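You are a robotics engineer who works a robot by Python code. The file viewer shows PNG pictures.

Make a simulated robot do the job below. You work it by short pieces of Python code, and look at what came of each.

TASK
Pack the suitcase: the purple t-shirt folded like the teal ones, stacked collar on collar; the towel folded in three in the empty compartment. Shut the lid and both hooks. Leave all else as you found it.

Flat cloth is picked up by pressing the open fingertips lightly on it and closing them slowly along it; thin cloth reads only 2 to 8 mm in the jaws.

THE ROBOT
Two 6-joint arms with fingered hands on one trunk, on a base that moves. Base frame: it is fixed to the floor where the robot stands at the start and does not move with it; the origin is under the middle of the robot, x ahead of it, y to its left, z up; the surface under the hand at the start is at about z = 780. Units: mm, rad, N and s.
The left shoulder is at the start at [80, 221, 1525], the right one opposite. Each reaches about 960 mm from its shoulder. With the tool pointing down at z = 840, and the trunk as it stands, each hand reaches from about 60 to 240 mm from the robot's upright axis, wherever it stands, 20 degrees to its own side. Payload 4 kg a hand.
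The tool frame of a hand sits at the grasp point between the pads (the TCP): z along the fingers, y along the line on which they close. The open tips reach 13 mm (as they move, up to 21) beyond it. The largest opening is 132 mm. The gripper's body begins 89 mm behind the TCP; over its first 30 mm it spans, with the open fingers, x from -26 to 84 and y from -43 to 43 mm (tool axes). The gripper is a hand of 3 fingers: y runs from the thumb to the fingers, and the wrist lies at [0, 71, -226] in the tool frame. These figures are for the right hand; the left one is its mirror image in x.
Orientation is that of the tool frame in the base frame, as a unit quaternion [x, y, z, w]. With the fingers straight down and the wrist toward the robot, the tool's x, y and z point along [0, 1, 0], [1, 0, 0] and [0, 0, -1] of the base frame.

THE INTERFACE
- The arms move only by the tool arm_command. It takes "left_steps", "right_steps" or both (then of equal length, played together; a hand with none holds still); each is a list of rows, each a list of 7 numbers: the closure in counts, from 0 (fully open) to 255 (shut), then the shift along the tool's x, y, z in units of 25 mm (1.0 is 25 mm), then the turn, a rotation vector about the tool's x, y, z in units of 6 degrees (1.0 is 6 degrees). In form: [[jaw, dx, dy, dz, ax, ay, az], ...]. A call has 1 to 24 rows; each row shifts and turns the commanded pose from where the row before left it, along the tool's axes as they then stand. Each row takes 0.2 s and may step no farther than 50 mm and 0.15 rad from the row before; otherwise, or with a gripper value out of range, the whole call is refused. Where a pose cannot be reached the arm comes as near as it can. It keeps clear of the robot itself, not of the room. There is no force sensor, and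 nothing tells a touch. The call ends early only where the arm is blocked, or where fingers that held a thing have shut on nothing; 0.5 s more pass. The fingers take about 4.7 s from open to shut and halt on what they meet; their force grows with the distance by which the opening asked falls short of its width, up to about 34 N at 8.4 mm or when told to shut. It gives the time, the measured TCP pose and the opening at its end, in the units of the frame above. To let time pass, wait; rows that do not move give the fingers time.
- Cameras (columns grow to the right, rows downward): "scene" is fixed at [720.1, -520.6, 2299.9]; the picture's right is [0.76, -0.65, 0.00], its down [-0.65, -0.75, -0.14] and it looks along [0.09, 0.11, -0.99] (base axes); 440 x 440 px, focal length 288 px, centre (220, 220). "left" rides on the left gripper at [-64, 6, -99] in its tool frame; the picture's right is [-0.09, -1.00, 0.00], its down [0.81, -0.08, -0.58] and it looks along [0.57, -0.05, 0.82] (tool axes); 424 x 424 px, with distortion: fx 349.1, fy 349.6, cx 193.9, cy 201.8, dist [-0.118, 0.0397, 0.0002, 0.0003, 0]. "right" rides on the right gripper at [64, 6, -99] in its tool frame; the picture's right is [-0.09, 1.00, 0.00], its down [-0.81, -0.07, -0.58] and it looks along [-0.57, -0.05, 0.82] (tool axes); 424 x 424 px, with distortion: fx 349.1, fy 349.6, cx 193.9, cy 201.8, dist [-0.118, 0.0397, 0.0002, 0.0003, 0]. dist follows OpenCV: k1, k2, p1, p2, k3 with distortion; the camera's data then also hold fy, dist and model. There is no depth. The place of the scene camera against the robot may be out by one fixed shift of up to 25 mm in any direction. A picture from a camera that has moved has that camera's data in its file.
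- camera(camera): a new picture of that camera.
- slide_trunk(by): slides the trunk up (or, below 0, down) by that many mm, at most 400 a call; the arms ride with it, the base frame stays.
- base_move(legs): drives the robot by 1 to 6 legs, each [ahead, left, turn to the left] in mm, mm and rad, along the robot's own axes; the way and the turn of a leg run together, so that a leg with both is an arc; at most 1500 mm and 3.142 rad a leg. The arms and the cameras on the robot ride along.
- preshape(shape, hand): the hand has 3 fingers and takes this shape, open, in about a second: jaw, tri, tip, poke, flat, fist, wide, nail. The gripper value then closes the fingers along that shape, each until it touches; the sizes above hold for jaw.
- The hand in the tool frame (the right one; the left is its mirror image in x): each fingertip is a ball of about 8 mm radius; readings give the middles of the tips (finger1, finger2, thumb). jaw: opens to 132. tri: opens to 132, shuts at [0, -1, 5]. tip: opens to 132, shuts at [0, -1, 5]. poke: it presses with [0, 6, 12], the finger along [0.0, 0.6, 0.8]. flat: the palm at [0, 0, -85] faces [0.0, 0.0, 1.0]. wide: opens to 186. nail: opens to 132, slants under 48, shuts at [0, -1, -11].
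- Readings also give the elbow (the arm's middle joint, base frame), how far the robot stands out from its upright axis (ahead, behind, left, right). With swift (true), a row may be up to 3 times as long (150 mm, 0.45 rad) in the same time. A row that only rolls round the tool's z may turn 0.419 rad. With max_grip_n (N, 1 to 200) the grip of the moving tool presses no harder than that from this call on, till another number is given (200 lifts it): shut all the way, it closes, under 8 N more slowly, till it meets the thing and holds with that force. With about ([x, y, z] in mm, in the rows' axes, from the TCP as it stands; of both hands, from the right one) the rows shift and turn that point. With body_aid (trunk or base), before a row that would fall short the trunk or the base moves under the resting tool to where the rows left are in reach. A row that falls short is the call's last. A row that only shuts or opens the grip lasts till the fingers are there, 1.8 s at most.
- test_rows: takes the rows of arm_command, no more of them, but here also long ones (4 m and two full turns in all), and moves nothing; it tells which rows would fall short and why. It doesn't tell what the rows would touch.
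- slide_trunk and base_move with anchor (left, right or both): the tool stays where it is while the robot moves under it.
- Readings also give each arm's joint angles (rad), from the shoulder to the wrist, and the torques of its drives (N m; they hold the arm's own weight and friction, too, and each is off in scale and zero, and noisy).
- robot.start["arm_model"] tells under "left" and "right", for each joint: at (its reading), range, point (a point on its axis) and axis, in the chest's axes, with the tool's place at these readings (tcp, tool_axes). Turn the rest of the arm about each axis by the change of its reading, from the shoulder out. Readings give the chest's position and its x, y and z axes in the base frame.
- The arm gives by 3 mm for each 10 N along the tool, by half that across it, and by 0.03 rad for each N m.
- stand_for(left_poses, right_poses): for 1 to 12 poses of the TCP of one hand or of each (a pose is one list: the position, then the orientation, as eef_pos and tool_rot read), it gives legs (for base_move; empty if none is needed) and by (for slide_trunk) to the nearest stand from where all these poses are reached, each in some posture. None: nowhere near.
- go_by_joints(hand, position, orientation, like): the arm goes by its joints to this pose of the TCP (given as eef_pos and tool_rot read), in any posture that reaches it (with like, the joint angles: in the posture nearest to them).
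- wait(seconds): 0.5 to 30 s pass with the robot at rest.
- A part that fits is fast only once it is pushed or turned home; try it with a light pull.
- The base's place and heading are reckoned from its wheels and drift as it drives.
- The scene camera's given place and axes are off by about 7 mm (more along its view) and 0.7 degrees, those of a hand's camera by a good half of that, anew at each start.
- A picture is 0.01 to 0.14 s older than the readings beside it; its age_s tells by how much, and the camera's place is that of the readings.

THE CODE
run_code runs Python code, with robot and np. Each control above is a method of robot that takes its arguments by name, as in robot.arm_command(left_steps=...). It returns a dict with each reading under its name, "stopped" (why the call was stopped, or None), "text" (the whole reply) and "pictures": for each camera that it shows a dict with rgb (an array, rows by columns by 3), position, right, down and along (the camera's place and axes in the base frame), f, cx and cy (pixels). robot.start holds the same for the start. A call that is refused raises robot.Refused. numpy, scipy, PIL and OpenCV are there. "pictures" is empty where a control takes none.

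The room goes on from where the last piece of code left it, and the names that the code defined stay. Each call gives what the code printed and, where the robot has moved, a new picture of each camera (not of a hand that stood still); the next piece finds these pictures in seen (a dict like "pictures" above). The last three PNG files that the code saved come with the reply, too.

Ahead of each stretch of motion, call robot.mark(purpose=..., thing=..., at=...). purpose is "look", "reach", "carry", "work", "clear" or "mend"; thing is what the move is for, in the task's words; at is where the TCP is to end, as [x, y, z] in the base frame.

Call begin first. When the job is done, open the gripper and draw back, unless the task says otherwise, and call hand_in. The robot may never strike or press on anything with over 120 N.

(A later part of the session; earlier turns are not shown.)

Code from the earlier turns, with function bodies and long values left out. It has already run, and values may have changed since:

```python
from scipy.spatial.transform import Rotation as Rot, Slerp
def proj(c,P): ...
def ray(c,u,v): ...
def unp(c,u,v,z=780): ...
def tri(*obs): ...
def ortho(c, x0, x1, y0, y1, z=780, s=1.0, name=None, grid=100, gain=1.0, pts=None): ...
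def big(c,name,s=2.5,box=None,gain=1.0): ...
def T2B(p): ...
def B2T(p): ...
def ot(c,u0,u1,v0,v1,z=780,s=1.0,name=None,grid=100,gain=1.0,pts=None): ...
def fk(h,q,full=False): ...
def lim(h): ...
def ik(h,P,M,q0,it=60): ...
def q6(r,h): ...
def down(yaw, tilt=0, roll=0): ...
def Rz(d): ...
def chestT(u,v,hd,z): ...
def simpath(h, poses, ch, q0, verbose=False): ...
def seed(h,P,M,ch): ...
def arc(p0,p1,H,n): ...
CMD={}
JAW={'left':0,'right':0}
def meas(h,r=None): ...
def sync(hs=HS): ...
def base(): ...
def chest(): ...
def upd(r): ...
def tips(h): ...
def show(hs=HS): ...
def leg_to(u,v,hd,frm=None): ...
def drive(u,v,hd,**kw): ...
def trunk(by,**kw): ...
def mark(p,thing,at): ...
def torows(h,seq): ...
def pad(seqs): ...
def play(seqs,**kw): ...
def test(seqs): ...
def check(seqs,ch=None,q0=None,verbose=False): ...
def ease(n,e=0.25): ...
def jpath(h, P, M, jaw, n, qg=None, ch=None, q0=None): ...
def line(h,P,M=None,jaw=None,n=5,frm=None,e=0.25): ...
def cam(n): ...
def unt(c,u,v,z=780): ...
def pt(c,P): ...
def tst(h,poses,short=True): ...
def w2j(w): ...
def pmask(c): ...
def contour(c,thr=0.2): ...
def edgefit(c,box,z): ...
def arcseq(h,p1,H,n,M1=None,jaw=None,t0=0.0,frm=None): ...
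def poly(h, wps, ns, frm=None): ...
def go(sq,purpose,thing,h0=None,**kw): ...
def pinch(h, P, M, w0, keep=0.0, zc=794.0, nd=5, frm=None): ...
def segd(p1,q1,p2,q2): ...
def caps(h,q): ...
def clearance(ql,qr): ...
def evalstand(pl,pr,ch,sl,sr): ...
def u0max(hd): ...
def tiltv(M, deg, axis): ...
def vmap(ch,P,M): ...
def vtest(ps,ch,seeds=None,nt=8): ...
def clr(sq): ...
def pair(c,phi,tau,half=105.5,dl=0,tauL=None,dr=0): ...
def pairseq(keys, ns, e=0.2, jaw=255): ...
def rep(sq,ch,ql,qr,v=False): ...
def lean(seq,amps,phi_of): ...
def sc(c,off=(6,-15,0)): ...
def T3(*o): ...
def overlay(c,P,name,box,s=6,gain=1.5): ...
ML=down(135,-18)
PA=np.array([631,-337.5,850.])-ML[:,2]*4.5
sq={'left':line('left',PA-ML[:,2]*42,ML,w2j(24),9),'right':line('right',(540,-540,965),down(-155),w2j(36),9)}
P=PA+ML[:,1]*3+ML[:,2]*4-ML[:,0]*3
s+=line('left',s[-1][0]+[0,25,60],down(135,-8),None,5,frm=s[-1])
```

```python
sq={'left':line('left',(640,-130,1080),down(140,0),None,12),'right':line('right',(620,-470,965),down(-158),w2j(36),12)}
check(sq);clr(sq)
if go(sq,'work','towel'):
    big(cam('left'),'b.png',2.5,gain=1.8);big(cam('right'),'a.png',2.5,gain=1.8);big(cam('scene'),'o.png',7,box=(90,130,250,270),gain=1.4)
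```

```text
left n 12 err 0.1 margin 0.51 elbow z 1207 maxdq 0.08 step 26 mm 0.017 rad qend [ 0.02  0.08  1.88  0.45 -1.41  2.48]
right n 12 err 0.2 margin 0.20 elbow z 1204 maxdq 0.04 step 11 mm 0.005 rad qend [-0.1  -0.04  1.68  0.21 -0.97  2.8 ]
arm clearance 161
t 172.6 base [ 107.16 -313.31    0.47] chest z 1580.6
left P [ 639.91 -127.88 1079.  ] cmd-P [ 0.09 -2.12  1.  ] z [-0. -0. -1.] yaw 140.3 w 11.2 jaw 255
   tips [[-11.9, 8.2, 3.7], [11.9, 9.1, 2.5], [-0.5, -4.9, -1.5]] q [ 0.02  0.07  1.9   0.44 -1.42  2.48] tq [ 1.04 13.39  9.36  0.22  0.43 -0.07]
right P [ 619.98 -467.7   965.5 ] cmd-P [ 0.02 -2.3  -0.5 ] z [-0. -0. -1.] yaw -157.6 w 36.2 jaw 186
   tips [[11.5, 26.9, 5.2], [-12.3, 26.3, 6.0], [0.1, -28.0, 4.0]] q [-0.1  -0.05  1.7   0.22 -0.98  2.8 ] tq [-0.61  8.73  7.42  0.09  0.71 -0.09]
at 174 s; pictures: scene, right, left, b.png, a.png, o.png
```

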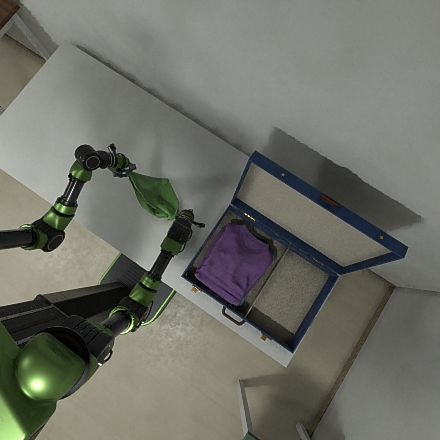

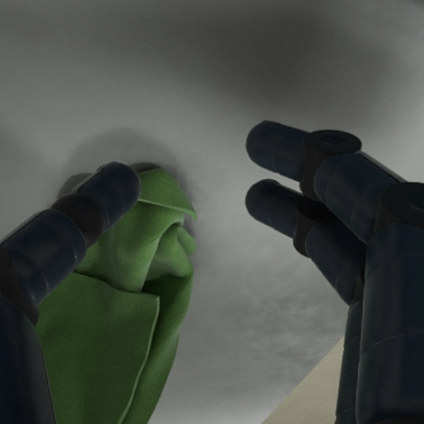

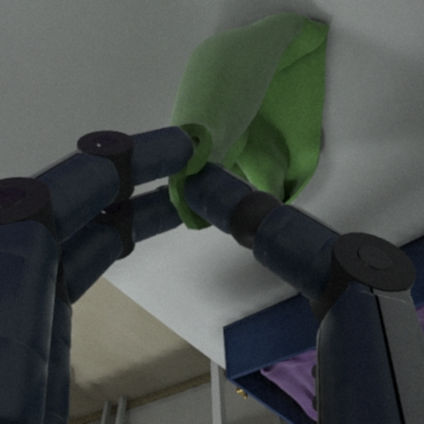

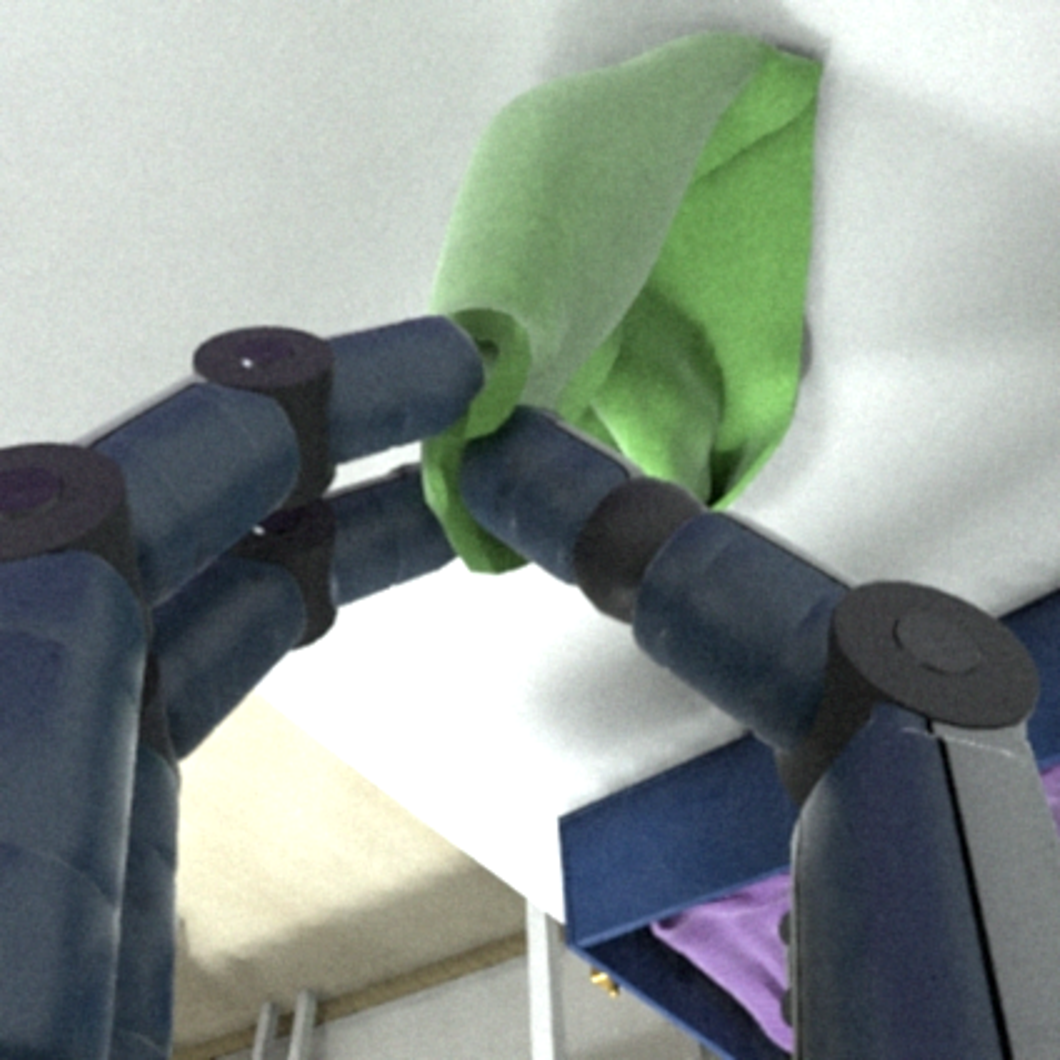

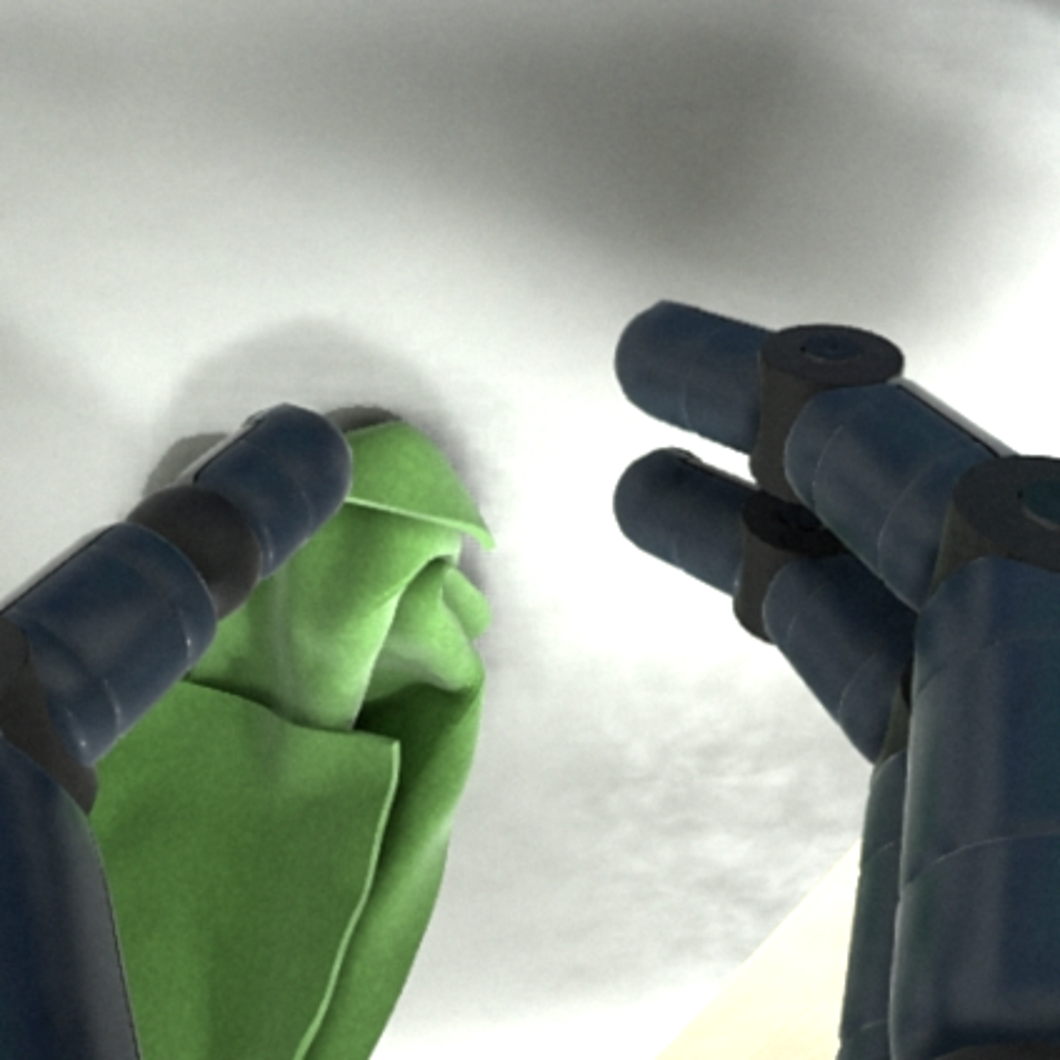

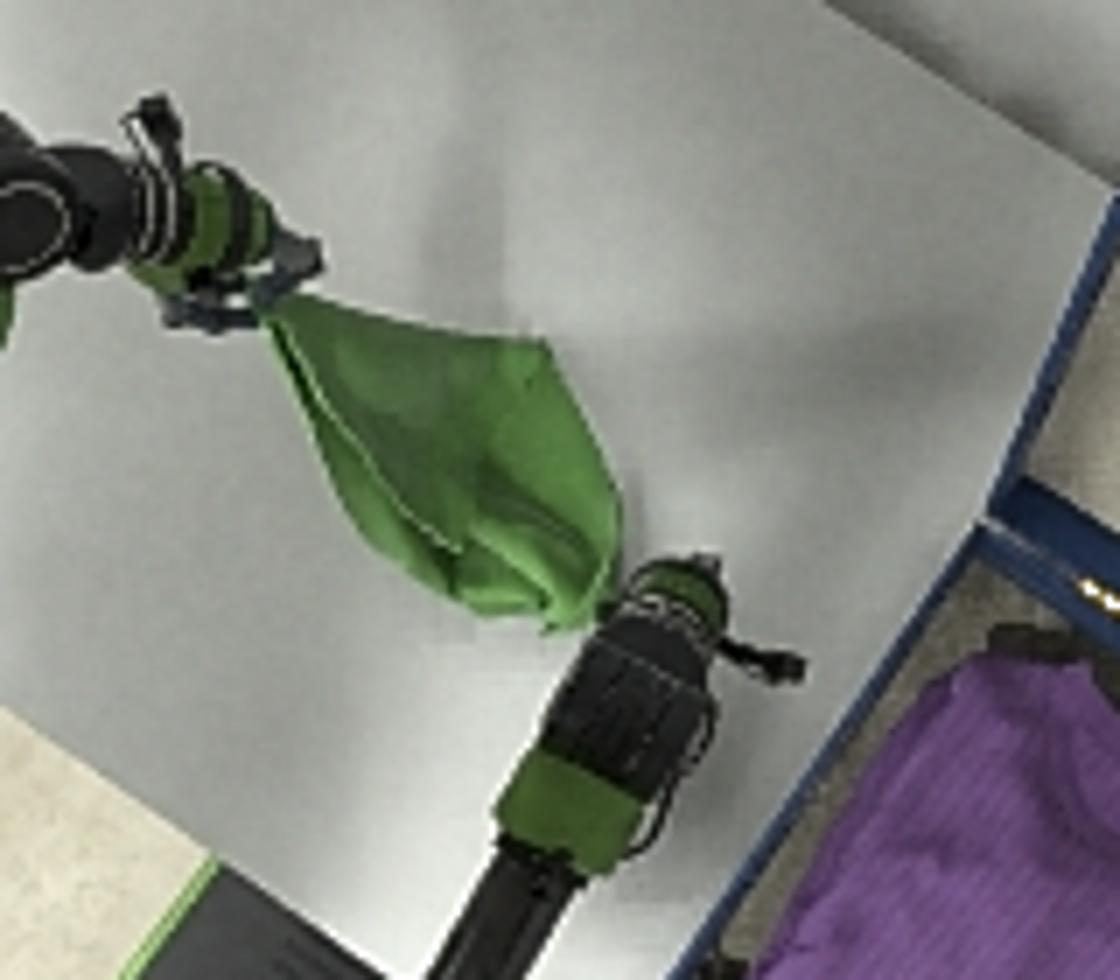

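```python
OFF=(3,-3,0)
S=sc(cam('scene'),OFF);Rt3=cam('right');Lt3=cam('left')
C,e=T3((Rt3,159.3,296.3),(S,155.4,208.4));print('C',C,e,'dist from grip',np.linalg.norm(C-CMD['left'][0]))
print('D',T3((Rt3,197,218),(S,90+543/7-.5,130+636/7-.5)))
for z in [820,840,860,880]: print(z,unt(Rt3,159.3,296.3,z),unt(S,155.4,208.4,z))
overlay(S,list(tips('left'))+[C],'o.png',(110,150,200,240),12,1.5)
big(Rt3,'a.png',5,box=(20,200,230,424),gain=2.4)
```

```text
C [ 596.2 -269.   846.6] [2.7, 2.7] dist from grip 275.16358770738543
D (array([ 581.2, -347.3,  816.1]), [1.2, 1.2])
820 [ 587.97 -238.23  820.  ] [ 599.41 -260.51  820.  ]
840 [ 592.22 -262.14  840.  ] [ 598.92 -266.34  840.  ]
860 [ 596.48 -286.04  860.  ] [ 598.44 -272.17  860.  ]
880 [ 600.73 -309.95  880.  ] [ 597.95 -278.    880.  ]
at 174 s; pictures: o.png, a.png
```

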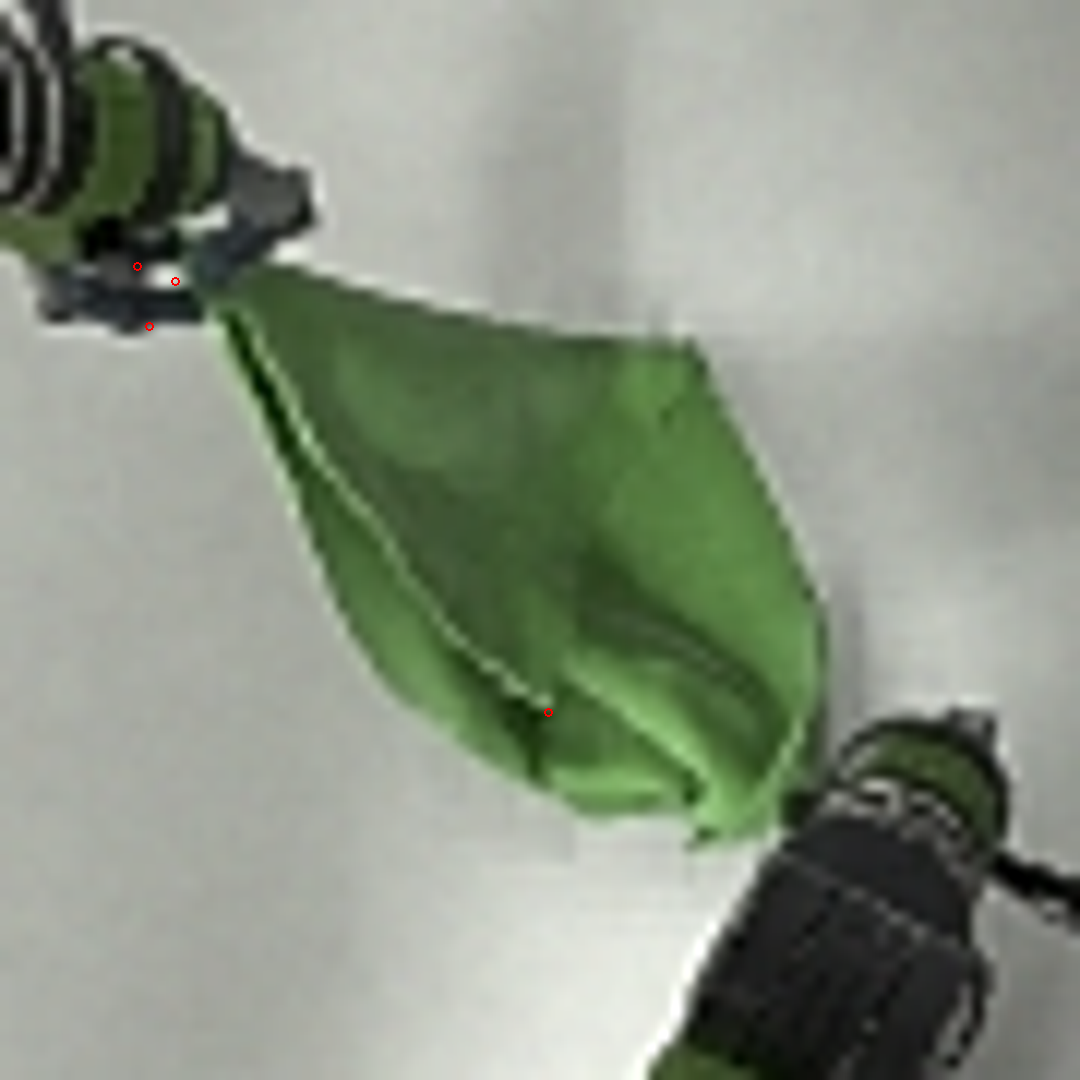

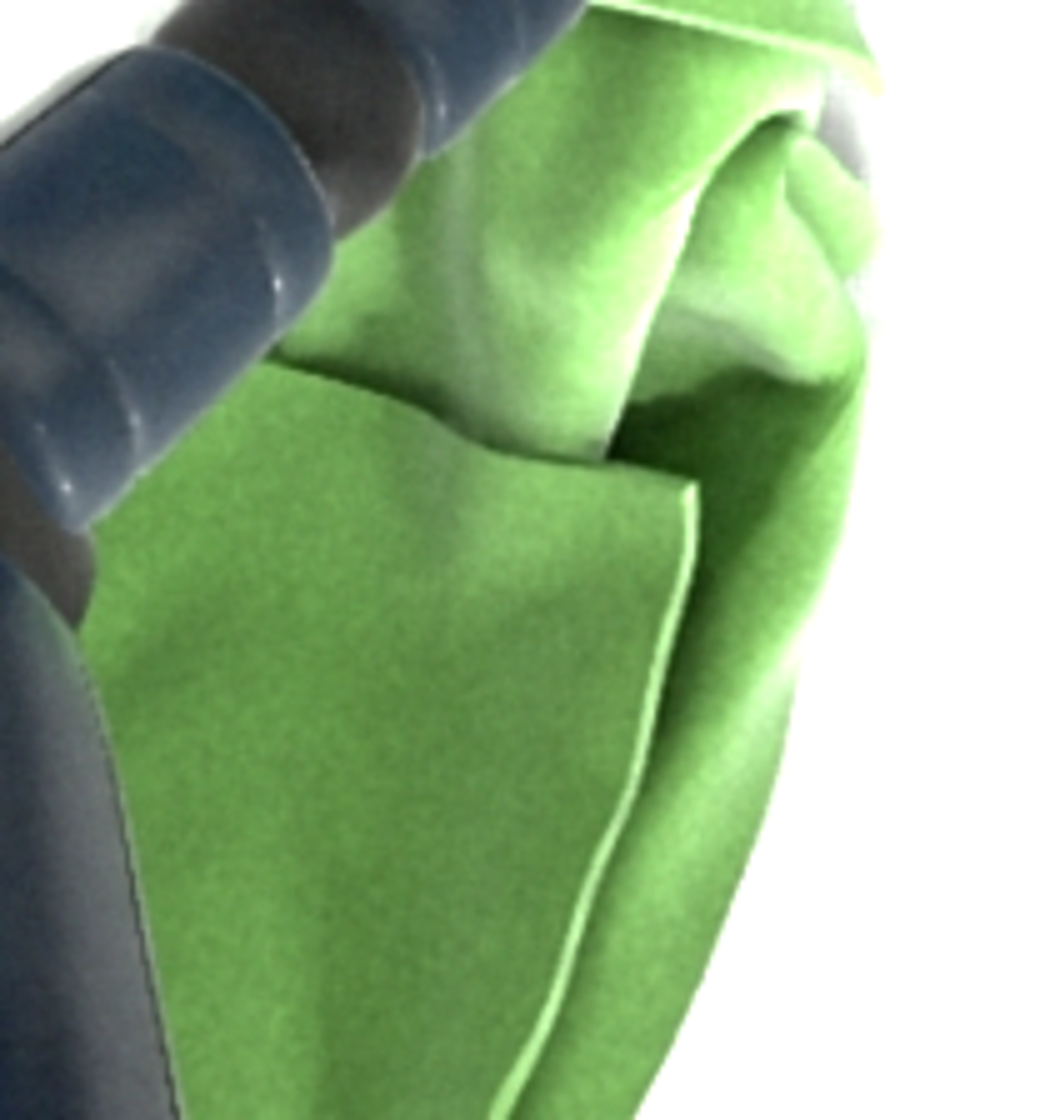

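```python
def frame(z,y):
    z=np.array(z,float);z/=np.linalg.norm(z);y=np.array(y,float);y-=z*(y@z);y/=np.linalg.norm(y);return np.stack([np.cross(y,z),y,z],1)
MC=frame((0.82,0.1,-0.56),(0.3,-0.68,0.66));print(MC)
PC=np.array([612,-258,856.])
s=jpath('right',PC-MC[:,2]*75,MC,w2j(26),20,qg=[-0.5,0.1,1.6,0.5,-1.2,1.2])
sq={'right':s,'left':[(*CMD['left'],255)]};check(sq);clr(sq)
print(np.array([p for p,m,j in s]).round()[::2])
```

```text
[[ 0.32  0.47  0.82]
 [ 0.73 -0.68  0.1 ]
 [ 0.6   0.57 -0.56]]
right n 20 err 0.2 margin 0.24 elbow z 1204 maxdq 0.10 step 17 mm 0.122 rad qend [-0.76 -0.17  1.43  0.25 -0.64  1.06]
left n 1 err 0.0 margin 0.52 elbow z 1210 maxdq 0.01 step 0 mm 0.000 rad qend [ 0.02  0.08  1.88  0.44 -1.41  2.48]
arm clearance 159
[[ 619. -467.  962.]
 [ 616. -455.  951.]
 [ 612. -439.  939.]
 [ 610. -421.  929.]
 [ 607. -400.  921.]
 [ 602. -377.  914.]
 [ 595. -352.  909.]
 [ 585. -324.  905.]
 [ 570. -296.  901.]
 [ 554. -271.  899.]]
at 174 s; pictures: none, as the robot has not moved
```

```python
if go({'right':s},'reach','towel'):
    Rt4=cam('right')
    overlay(Rt4,[C]+[t+MC[:,2]*75 for t in tips('right')],'a.png',(0,0,424,424),3,2.0)
```

```text
t 178.5 base [ 107.16 -313.31    0.47] chest z 1580.6
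right P [ 550.33 -263.2   898.  ] cmd-P [ 0.05 -2.31  0.08] z [ 0.82  0.1  -0.56] yaw -55.1 w 26.9 jaw 205
   tips [[11.8, 21.1, 4.7], [-12.0, 20.8, 5.2], [0.2, -22.1, 4.0]] q [-0.77 -0.18  1.44  0.23 -0.64  1.08] tq [-0.57  4.63  7.46  0.14  0.78 -0.26]
at 179 s; pictures: scene, right, a.png
```

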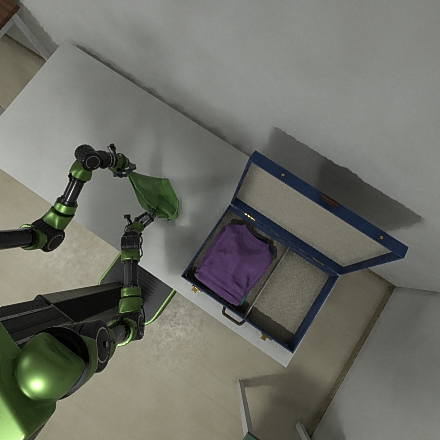

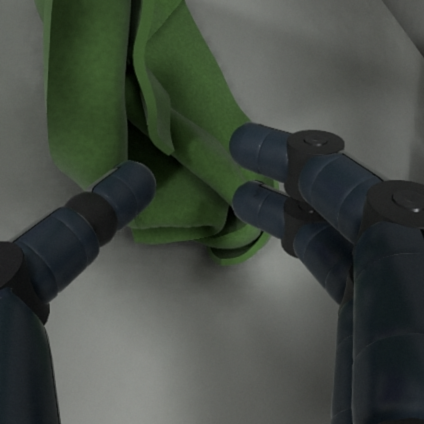

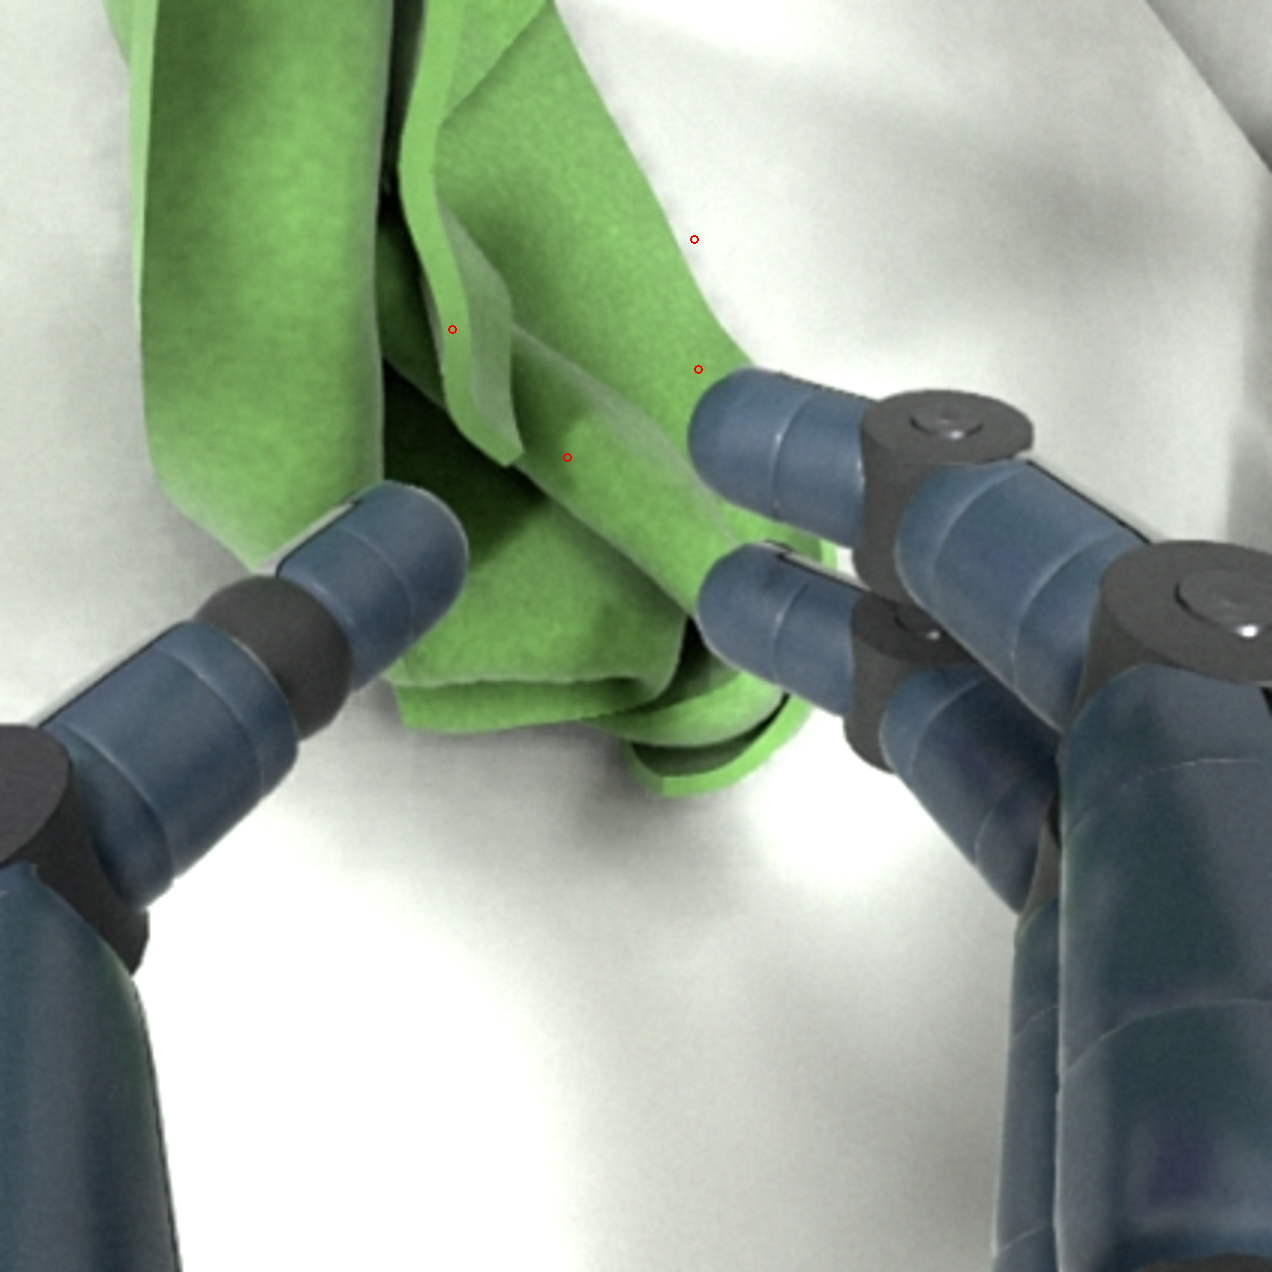

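```python
C,e=T3((Rt3,159.0,296.5),(Rt4,170.8,153.2));print(C,e)
def curve(pts,n=200):
    pts=np.array(pts,float);t=np.r_[0,np.cumsum(np.linalg.norm(np.diff(pts,axis=0),axis=1))];s=np.linspace(0,t[-1],n)
    return np.stack([np.interp(s,t,pts[:,0]),np.interp(s,t,pts[:,1])],1)
e3=curve([(20+x/5-.5,200+y/5-.5) for x,y in [(691,487),(690,550),(660,660),(635,780),(600,870),(550,1000),(500,1115)]])
for x,y in [(475,425),(457,385),(447,300),(425,220),(418,160),(440,40)]:
    best=min((sum(tri((Rt3,*p),(Rt4,x/3-.5,y/3-.5))[1]),i) for i,p in enumerate(e3))
    p=T3((Rt3,*e3[best[1]]),(Rt4,x/3-.5,y/3-.5));print('edge',p,'tool',(p[0]-CMD['right'][0])@MC)
l3=curve([(20+x/5-.5,200+y/5-.5) for x,y in [(691,484),(610,460),(500,448),(420,405),(340,378),(260,360)]])
for x,y in [(516,400),(511,340),(508,295)]:
    best=min((sum(tri((Rt3,*p),(Rt4,x/3-.5,y/3-.5))[1]),i) for i,p in enumerate(l3))
    p=T3((Rt3,*l3[best[1]]),(Rt4,x/3-.5,y/3-.5));print('long',p,'tool',(p[0]-CMD['right'][0])@MC)
print('C tool',(C-CMD['right'][0])@MC)
```

```text
[ 592.5 -262.6  840.6] [0.1, 0.1]
edge (array([ 591.6, -253.1,  842.6]), [0.0, 0.0]) tool [-11.12 -20.48  66.25]
edge (array([ 590.7, -245.8,  849.8]), [0.1, 0.1]) tool [ -1.74 -21.77  62.2 ]
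edge (array([ 592. , -235.6,  863.4]), [0.1, 0.1]) tool [ 14.32 -20.37  56.66]
edge (array([ 592. , -226. ,  874.1]), [0.1, 0.1]) tool [ 27.78 -20.82  51.62]
edge (array([ 592.4, -220.5,  882.1]), [0.1, 0.1]) tool [ 36.74 -19.83  48.01]
edge (array([ 596. , -214. ,  897.2]), [0.1, 0.1]) tool [ 51.76 -13.99  43.14]
long (array([ 606.5, -257.7,  835.2]), [0.0, 0.0]) tool [-14.12 -14.56  82.18]
long (array([ 619.9, -250.9,  830.4]), [0.0, 0.0]) tool [ -7.73 -15.6   96.57]
long (array([ 630.3, -245.5,  827.3]), [0.0, 0.0]) tool [ -2.3  -16.13 107.39]
C tool [-18.96 -14.76  67.16]
at 179 s; pictures: none, as the robot has not moved
```

```python
P0=CMD['right'][0].copy()
P1=P0+MC@np.array([-5,-6,42]);P2=P0+MC@np.array([-2,-7,72])
s=line('right',P1,None,None,3,e=0);s+=line('right',P2,None,None,4,frm=s[-1]);s+=line('right',P2+MC@np.array([0,-7,0]),None,255,6,frm=s[-1],e=0);s+=[s[-1]]*2
s+=line('right',s[-1][0]+[-10,-22,50],None,None,4,frm=s[-1])
check({'right':s})
if go({'right':s},'reach','towel'):
    big(cam('right'),'a.png',2.5,gain=2);big(cam('scene'),'o.png',7,box=(90,130,250,270),gain=1.4)
```

```text
right n 19 err 0.1 margin 1.01 elbow z 1204 maxdq 0.10 step 17 mm 0.000 rad qend [-0.65 -0.1   1.36  0.34 -0.67  0.9 ]
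t 182.9 base [ 107.16 -313.31    0.47] chest z 1580.6
right P [ 592.1  -270.36  898.1 ] cmd-P [ 0.22 -1.91  0.45] z [ 0.82  0.1  -0.56] yaw -55.1 w 10.6 jaw 255
   tips [[11.1, 5.7, 1.6], [-12.4, 5.3, 2.1], [0.4, -4.2, -1.4]] q [-0.66 -0.1   1.38  0.33 -0.68  0.92] tq [-0.05  6.78  7.23  0.06  0.75 -0.13]
at 183 s; pictures: scene, right, a.png, o.png
```

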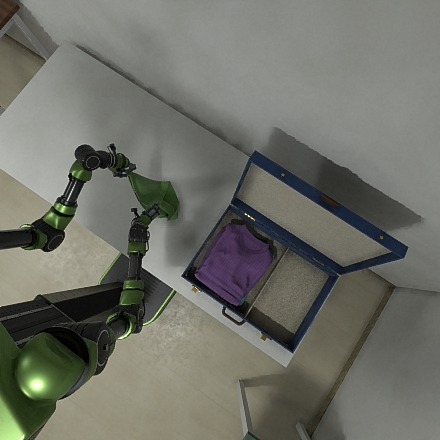

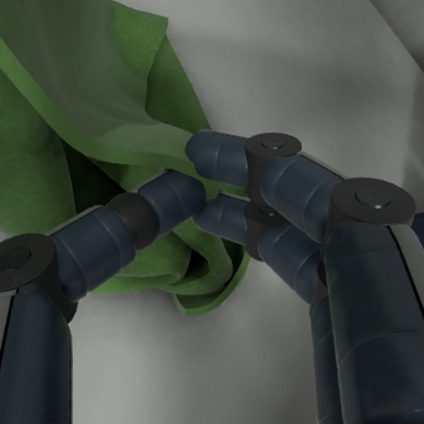

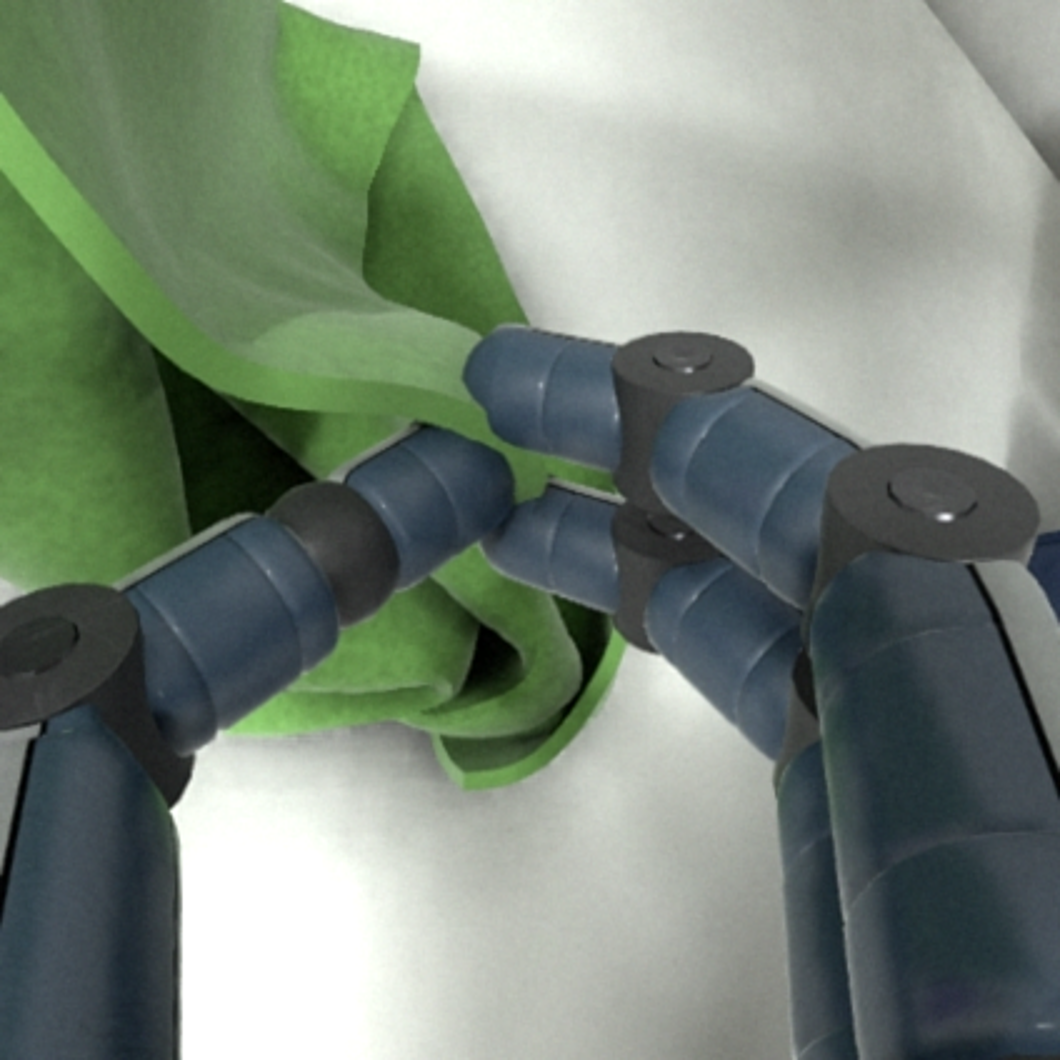

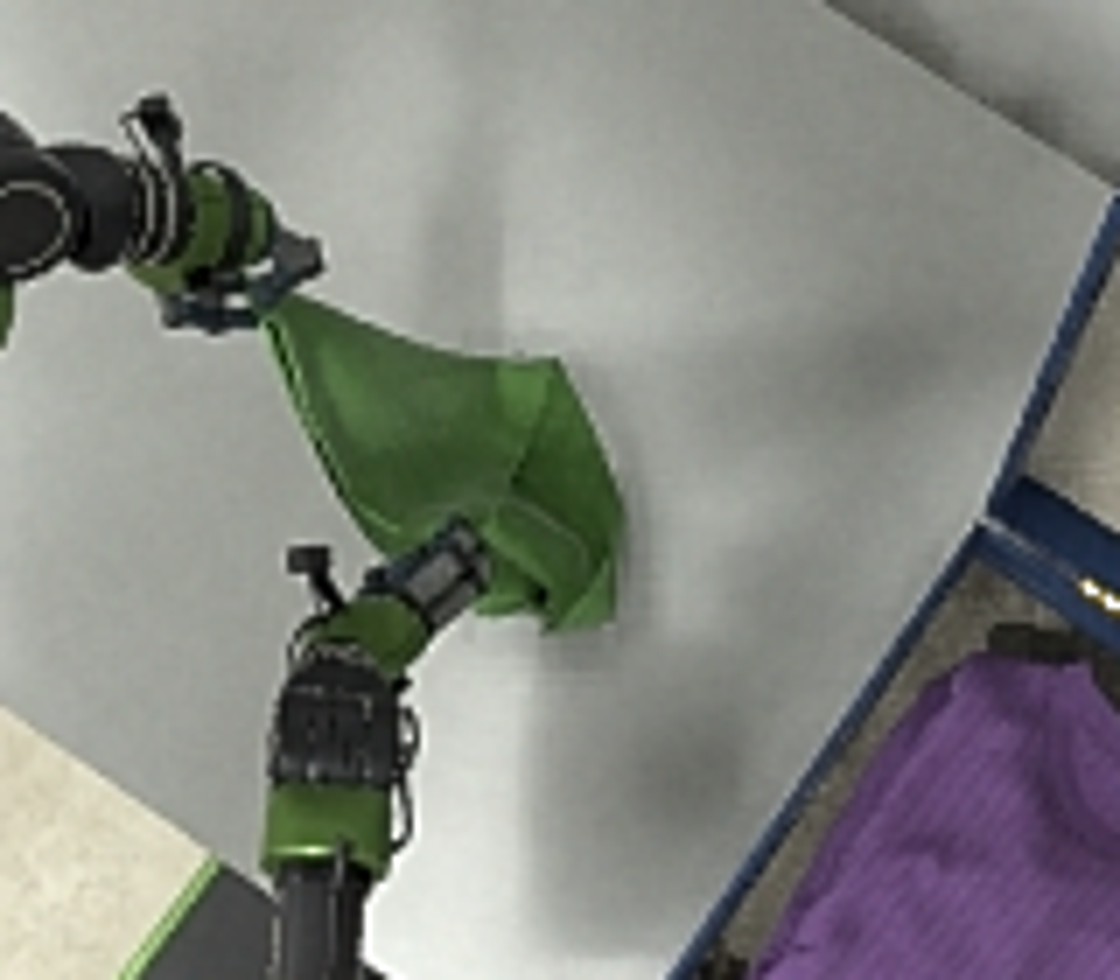

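```python
def keyseq(h,keys,ns,e=0.2,jaw=None):
    from scipy.interpolate import PchipInterpolator
    P=[CMD[h][0]]+[np.array(k[0],float) for k in keys];M=[CMD[h][1]]+[k[1] for k in keys]
    for i in range(1,len(M)):
        if M[i] is None: M[i]=M[i-1]
    t=np.r_[0,np.cumsum(ns)]/sum(ns);f=PchipInterpolator(t,np.array(P),axis=0);sl=Slerp(t,Rot.from_matrix(np.array(M)))
    j1=JAW[h] if jaw is None else jaw
    return [(f(min(s,1)),sl(min(s,1)).as_matrix(),JAW[h]+(j1-JAW[h])*s) for s in ease(sum(ns),e)]
MLh=frame((0.35,-0.75,-0.55),(-1,0,0));MRh=frame((0.85,0.2,-0.45),(0.3,0,1))
sq={'left':keyseq('left',[((670,-80,1170),frame((0.25,-0.5,-0.83),(-1,0.3,0))),((760,-60,1390),MLh)],[11,11]),
    'right':keyseq('right',[((650,-322,1130),frame((0.82,0.15,-0.55),(0.3,-0.2,0.9))),((760,-318,1390),MRh)],[11,11])}
check(sq);clr(sq);print([round(np.linalg.norm(a[0]-b[0])) for a,b in zip(sq['left'],sq['right'])])
```

```text
left n 22 err 137.9 margin 0.00 elbow z 1209 maxdq 0.07 step 30 mm 0.083 rad qend [ 0.41  0.53  1.9   0.81 -1.37  3.  ]
right n 22 err 61.2 margin 0.00 elbow z 1204 maxdq 0.11 step 32 mm 0.063 rad qend [-0.4   0.56  2.04 -0.03 -2.01  0.19]
arm clearance 156
[233, 231, 229, 227, 228, 231, 235, 238, 242, 245, 246, 247, 249, 251, 253, 255, 257, 258, 258, 258, 258, 258]
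at 183 s; pictures: none, as the robot has not moved
```

```python
cp,cR=chest()
def qat(h,P,M,q0): return ik(h,cR.T@(np.array(P,float)-cp),cR.T@M,q0,100)
for P in [(760,-60,1390),(850,-60,1390)]:
  for z in [(0.35,-0.75,-0.55),(0.6,-0.5,-0.6),(0.7,-0.6,-0.3),(0.8,-0.3,-0.5),(0.5,-0.85,-0.1),(0.3,-0.4,-0.85)]:
    for y in [(-1,0,0),(-1,0.4,0),(-1,0.8,0)]:
        q,e=qat('left',P,frame(z,y),[0.3,0.5,1.8,0.5,-1.2,2.3])
        if e<1: print('L',P,z,y,q)
for P in [(760,-318,1390),(850,-318,1390)]:
  for z in [(0.95,0.2,-0.15),(0.9,0.3,-0.3),(0.95,0,0)]:
    q,e=qat('right',P,frame(z,(0,0,1)),[-0.4,0.5,1.8,0,-1.5,0.3]);print('R',P,z,q,round(e))
```

```text
L (760, -60, 1390) (0.35, -0.75, -0.55) (-1, 0.8, 0) [ 0.44  0.48  1.83  1.25 -1.27  2.96]
L (760, -60, 1390) (0.6, -0.5, -0.6) (-1, 0.8, 0) [ 0.4   0.38  2.01  1.23 -1.21  2.47]
L (760, -60, 1390) (0.7, -0.6, -0.3) (-1, 0.8, 0) [ 0.43  0.24  1.94  1.63 -0.95  2.18]
L (760, -60, 1390) (0.8, -0.3, -0.5) (-1, 0.4, 0) [ 0.31  0.2   2.18  0.98 -0.87  2.49]
L (760, -60, 1390) (0.8, -0.3, -0.5) (-1, 0.8, 0) [ 0.37  0.28  2.1   1.27 -1.19  1.93]
L (760, -60, 1390) (0.3, -0.4, -0.85) (-1, 0.8, 0) [ 0.33  0.61  1.89  0.96 -1.58  2.75]
L (850, -60, 1390) (0.35, -0.75, -0.55) (-1, 0.8, 0) [ 0.37  0.67  1.49  1.25 -1.17  2.82]
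L (850, -60, 1390) (0.6, -0.5, -0.6) (-1, 0.4, 0) [ 0.29  0.52  1.79  0.87 -0.98  2.93]
L (850, -60, 1390) (0.6, -0.5, -0.6) (-1, 0.8, 0) [ 0.33  0.56  1.7   1.23 -1.12  2.35]
L (850, -60, 1390) (0.7, -0.6, -0.3) (-1, 0.8, 0) [ 0.36  0.44  1.64  1.67 -0.9   2.05]
L (850, -60, 1390) (0.8, -0.3, -0.5) (-1, 0.4, 0) [ 0.25  0.39  1.89  0.99 -0.78  2.4 ]
L (850, -60, 1390) (0.8, -0.3, -0.5) (-1, 0.8, 0) [ 0.3   0.46  1.8   1.26 -1.1   1.83]
L (850, -60, 1390) (0.3, -0.4, -0.85) (-1, 0.4, 0) [ 0.25  0.76  1.62  0.71 -1.4   2.95]
L (850, -60, 1390) (0.3, -0.4, -0.85) (-1, 0.8, 0) [ 0.28  0.78  1.55  0.93 -1.45  2.63]
R (760, -318, 1390) (0.95, 0.2, -0.15) [-0.44  0.36  2.14 -0.16 -1.79  0.14] 0
R (760, -318, 1390) (0.9, 0.3, -0.3) [-0.38  0.45  2.11 -0.04 -2.    0.04] 0
R (760, -318, 1390) (0.95, 0, 0) [-0.56  0.3   2.09 -0.42 -1.61  0.37] 0
R (850, -318, 1390) (0.95, 0.2, -0.15) [-0.36  0.52  1.85 -0.1  -1.66  0.11] 0
R (850, -318, 1390) (0.9, 0.3, -0.3) [-0.31  0.61  1.8   0.   -1.85 -0.01] 0
R (850, -318, 1390) (0.95, 0, 0) [-0.46  0.47  1.82 -0.35 -1.48  0.34] 0
at 183 s; pictures: none, as the robot has not moved
```

```python
MLh=frame((0.6,-0.5,-0.6),(-1,0.8,0));MRh=frame((0.95,0.2,-0.18),(0,0,1))
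sq={'left':keyseq('left',[((690,-80,1170),frame((0.3,-0.3,-0.9),(-1,0.8,0))),((810,-60,1390),MLh)],[11,11]),
    'right':keyseq('right',[((670,-325,1130),frame((0.86,0.15,-0.45),(0.3,-0.2,0.9))),((810,-318,1390),MRh)],[11,11])}
check(sq);clr(sq);print([round(np.linalg.norm(a[0]-b[0])) for a,b in zip(sq['left'],sq['right'])])
if go(sq,'work','towel'):
    big(cam('right'),'a.png',2,gain=2);big(cam('left'),'b.png',2,gain=2);big(cam('scene'),'o.png',6,box=(50,70,240,260),gain=1.4)
```

```text
left n 22 err 0.2 margin 0.53 elbow z 1209 maxdq 0.05 step 31 mm 0.052 rad qend [ 0.36  0.48  1.84  1.22 -1.16  2.41]
right n 22 err 0.1 margin 0.24 elbow z 1204 maxdq 0.09 step 33 mm 0.064 rad qend [-0.39  0.47  1.98 -0.12 -1.76  0.12]
arm clearance 156
[234, 231, 229, 228, 230, 233, 237, 241, 245, 248, 249, 250, 252, 254, 256, 258, 259, 260, 260, 259, 258, 258]
t 188.7 base [ 107.16 -313.31    0.47] chest z 1580.6
left P [ 810.18  -57.66 1388.5 ] cmd-P [-0.18 -2.34  1.5 ] z [ 0.61 -0.51 -0.61] yaw 143.3 w 10.9 jaw 255
   tips [[-11.9, 8.2, 3.7], [12.7, 8.2, 2.8], [0.7, -5.0, 0.2]] q [ 0.36  0.47  1.86  1.22 -1.17  2.42] tq [ 0.25 19.68  8.41  0.46  1.02 -0.04]
right P [ 810.06 -314.68 1389.4 ] cmd-P [-0.06 -3.32  0.6 ] z [ 0.96  0.2  -0.18] yaw 11.2 w 10.0 jaw 255
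   tips [[11.7, 4.9, 1.9], [-12.4, 5.3, 2.1], [0.4, -4.2, -1.4]] q [-0.4   0.46  2.   -0.12 -1.77  0.13] tq [ 0.   15.61  6.98 -0.01  0.94 -0.1 ]
at 191 s; pictures: scene, right, left, a.png, b.png, o.png
```

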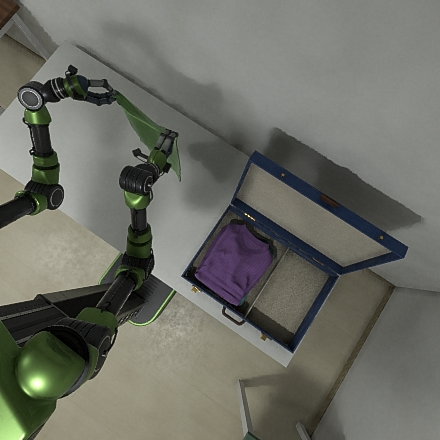

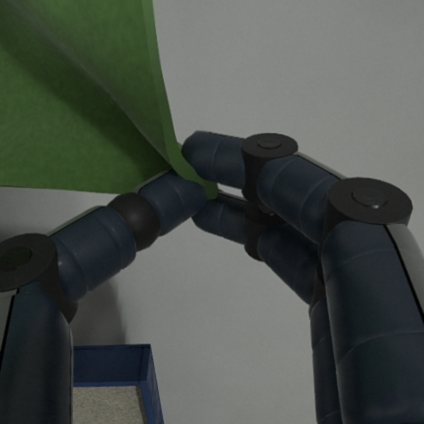

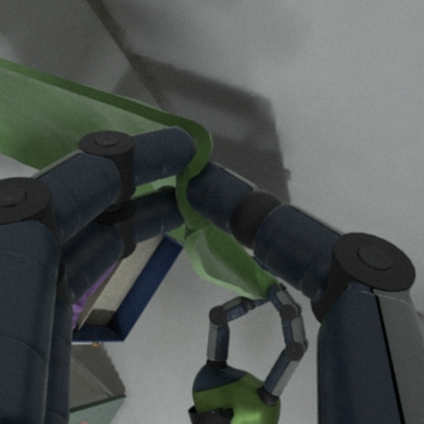

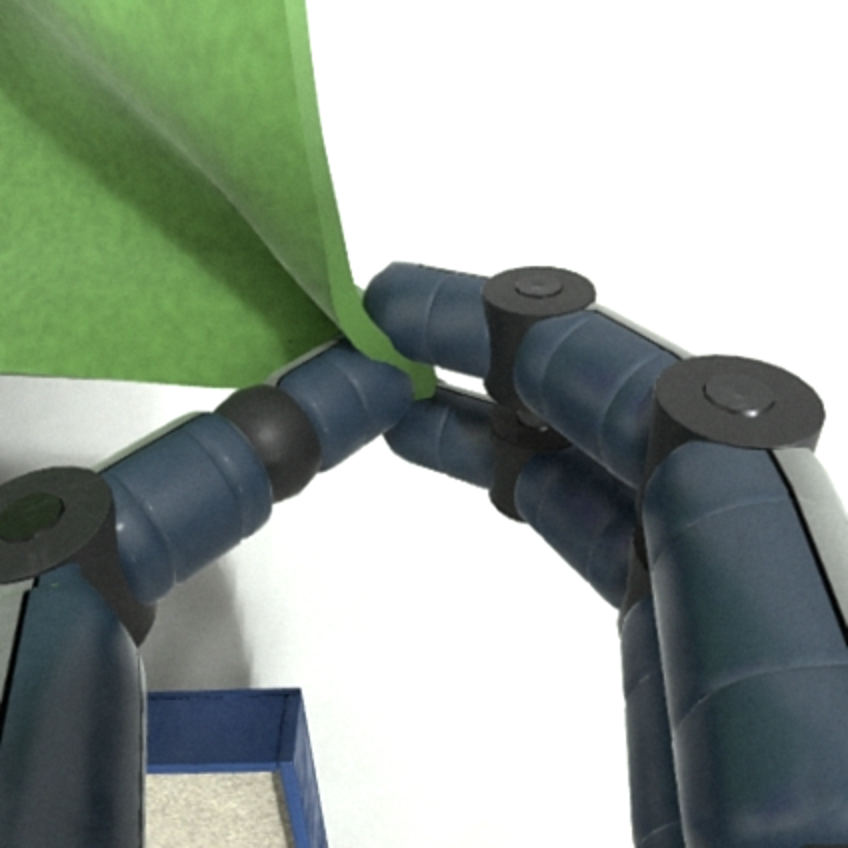

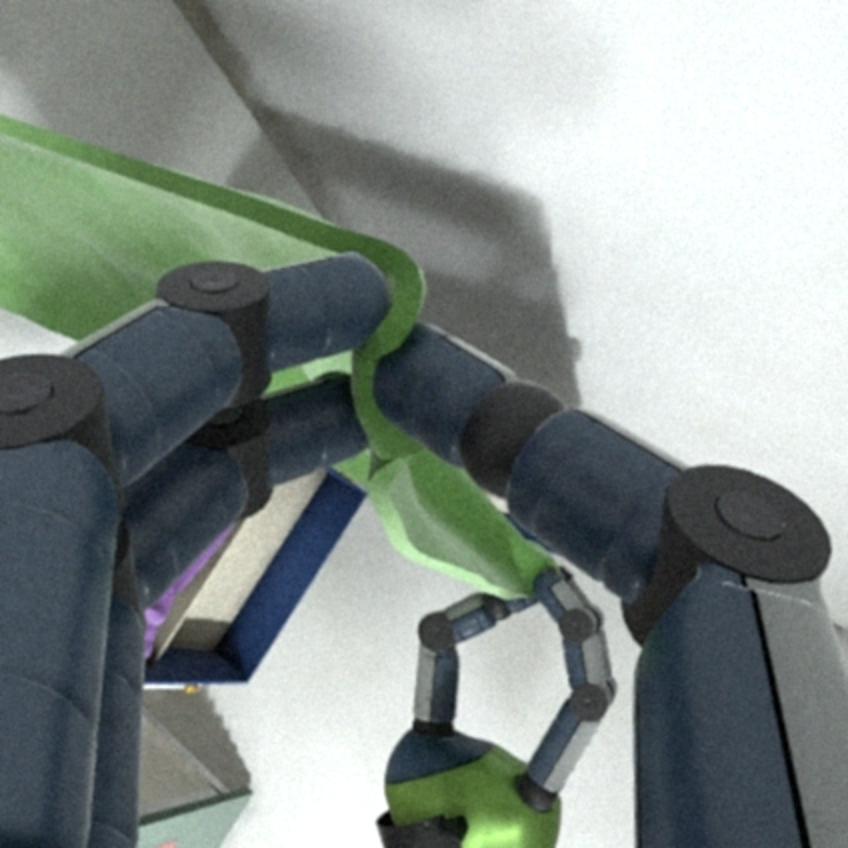

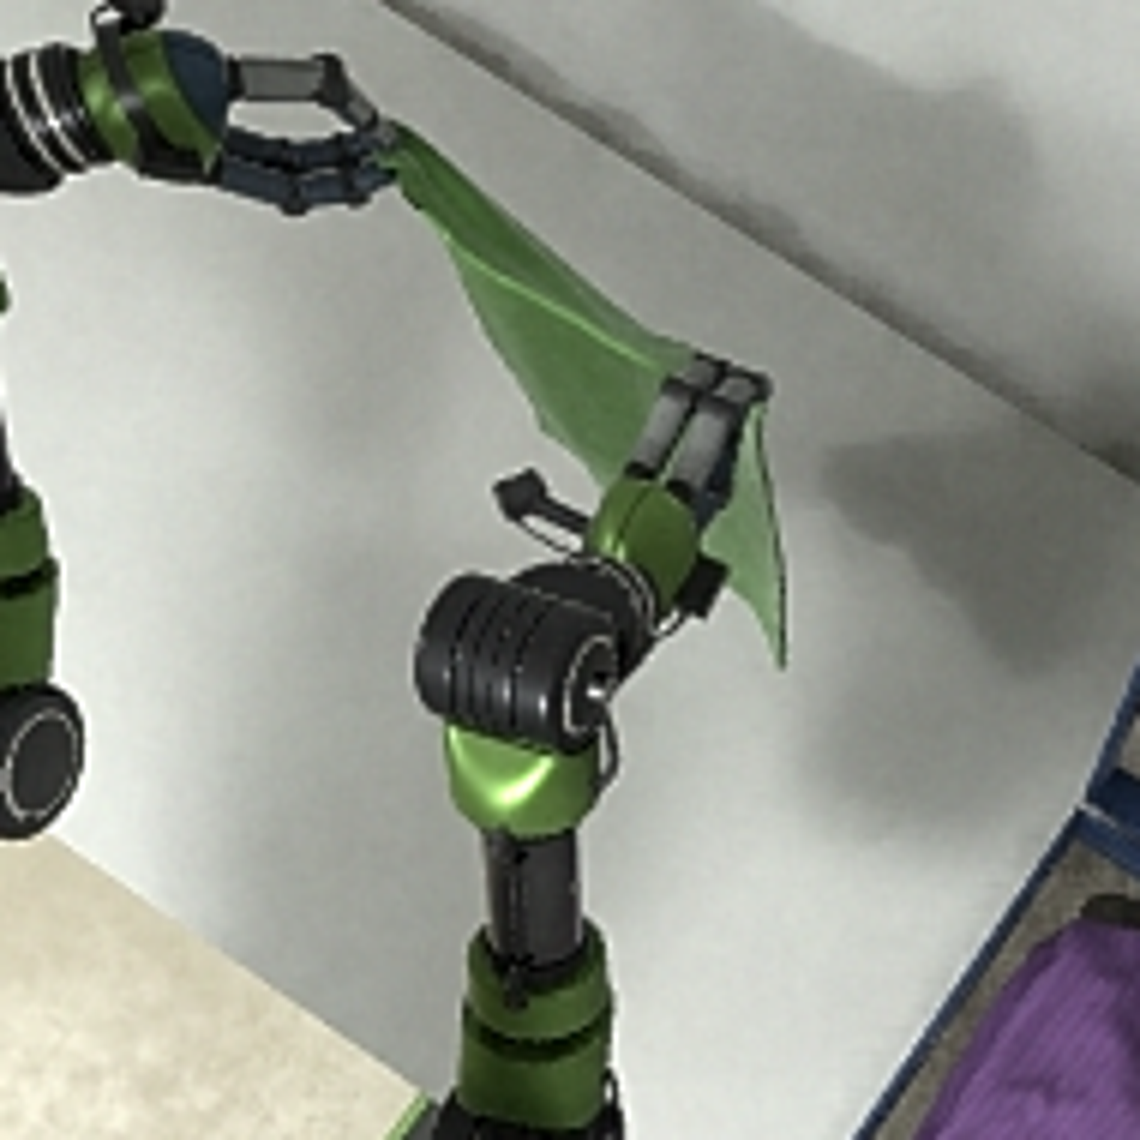

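```python
S=sc(cam('scene'),OFF)
for z in [800,850,900,950,1000]:
    a=unt(S,140,140.8,z);b=unt(S,180,180.8,z);print(z,a,b,np.linalg.norm(a-b).round())
print('grips seen at',unt(S,50+395/6-.5,70+140/6-.5,1389),unt(S,50+735/6-.5,70+372/6-.5,1389))
```

```text
800 [857.37  35.7  800.  ] [ 795.76 -275.73  800.  ] 317.0
850 [847.57  11.44 850.  ] [ 788.02 -289.61  850.  ] 307.0
900 [837.77 -12.82 900.  ] [ 780.28 -303.48  900.  ] 296.0
950 [827.98 -37.08 950.  ] [ 772.53 -317.36  950.  ] 286.0
1000 [ 818.18  -61.33 1000.  ] [ 764.79 -331.24 1000.  ] 275.0
grips seen at [ 833.41  -78.54 1389.  ] [ 828.2  -319.25 1389.  ]
at 191 s; pictures: none, as the robot has not moved
```

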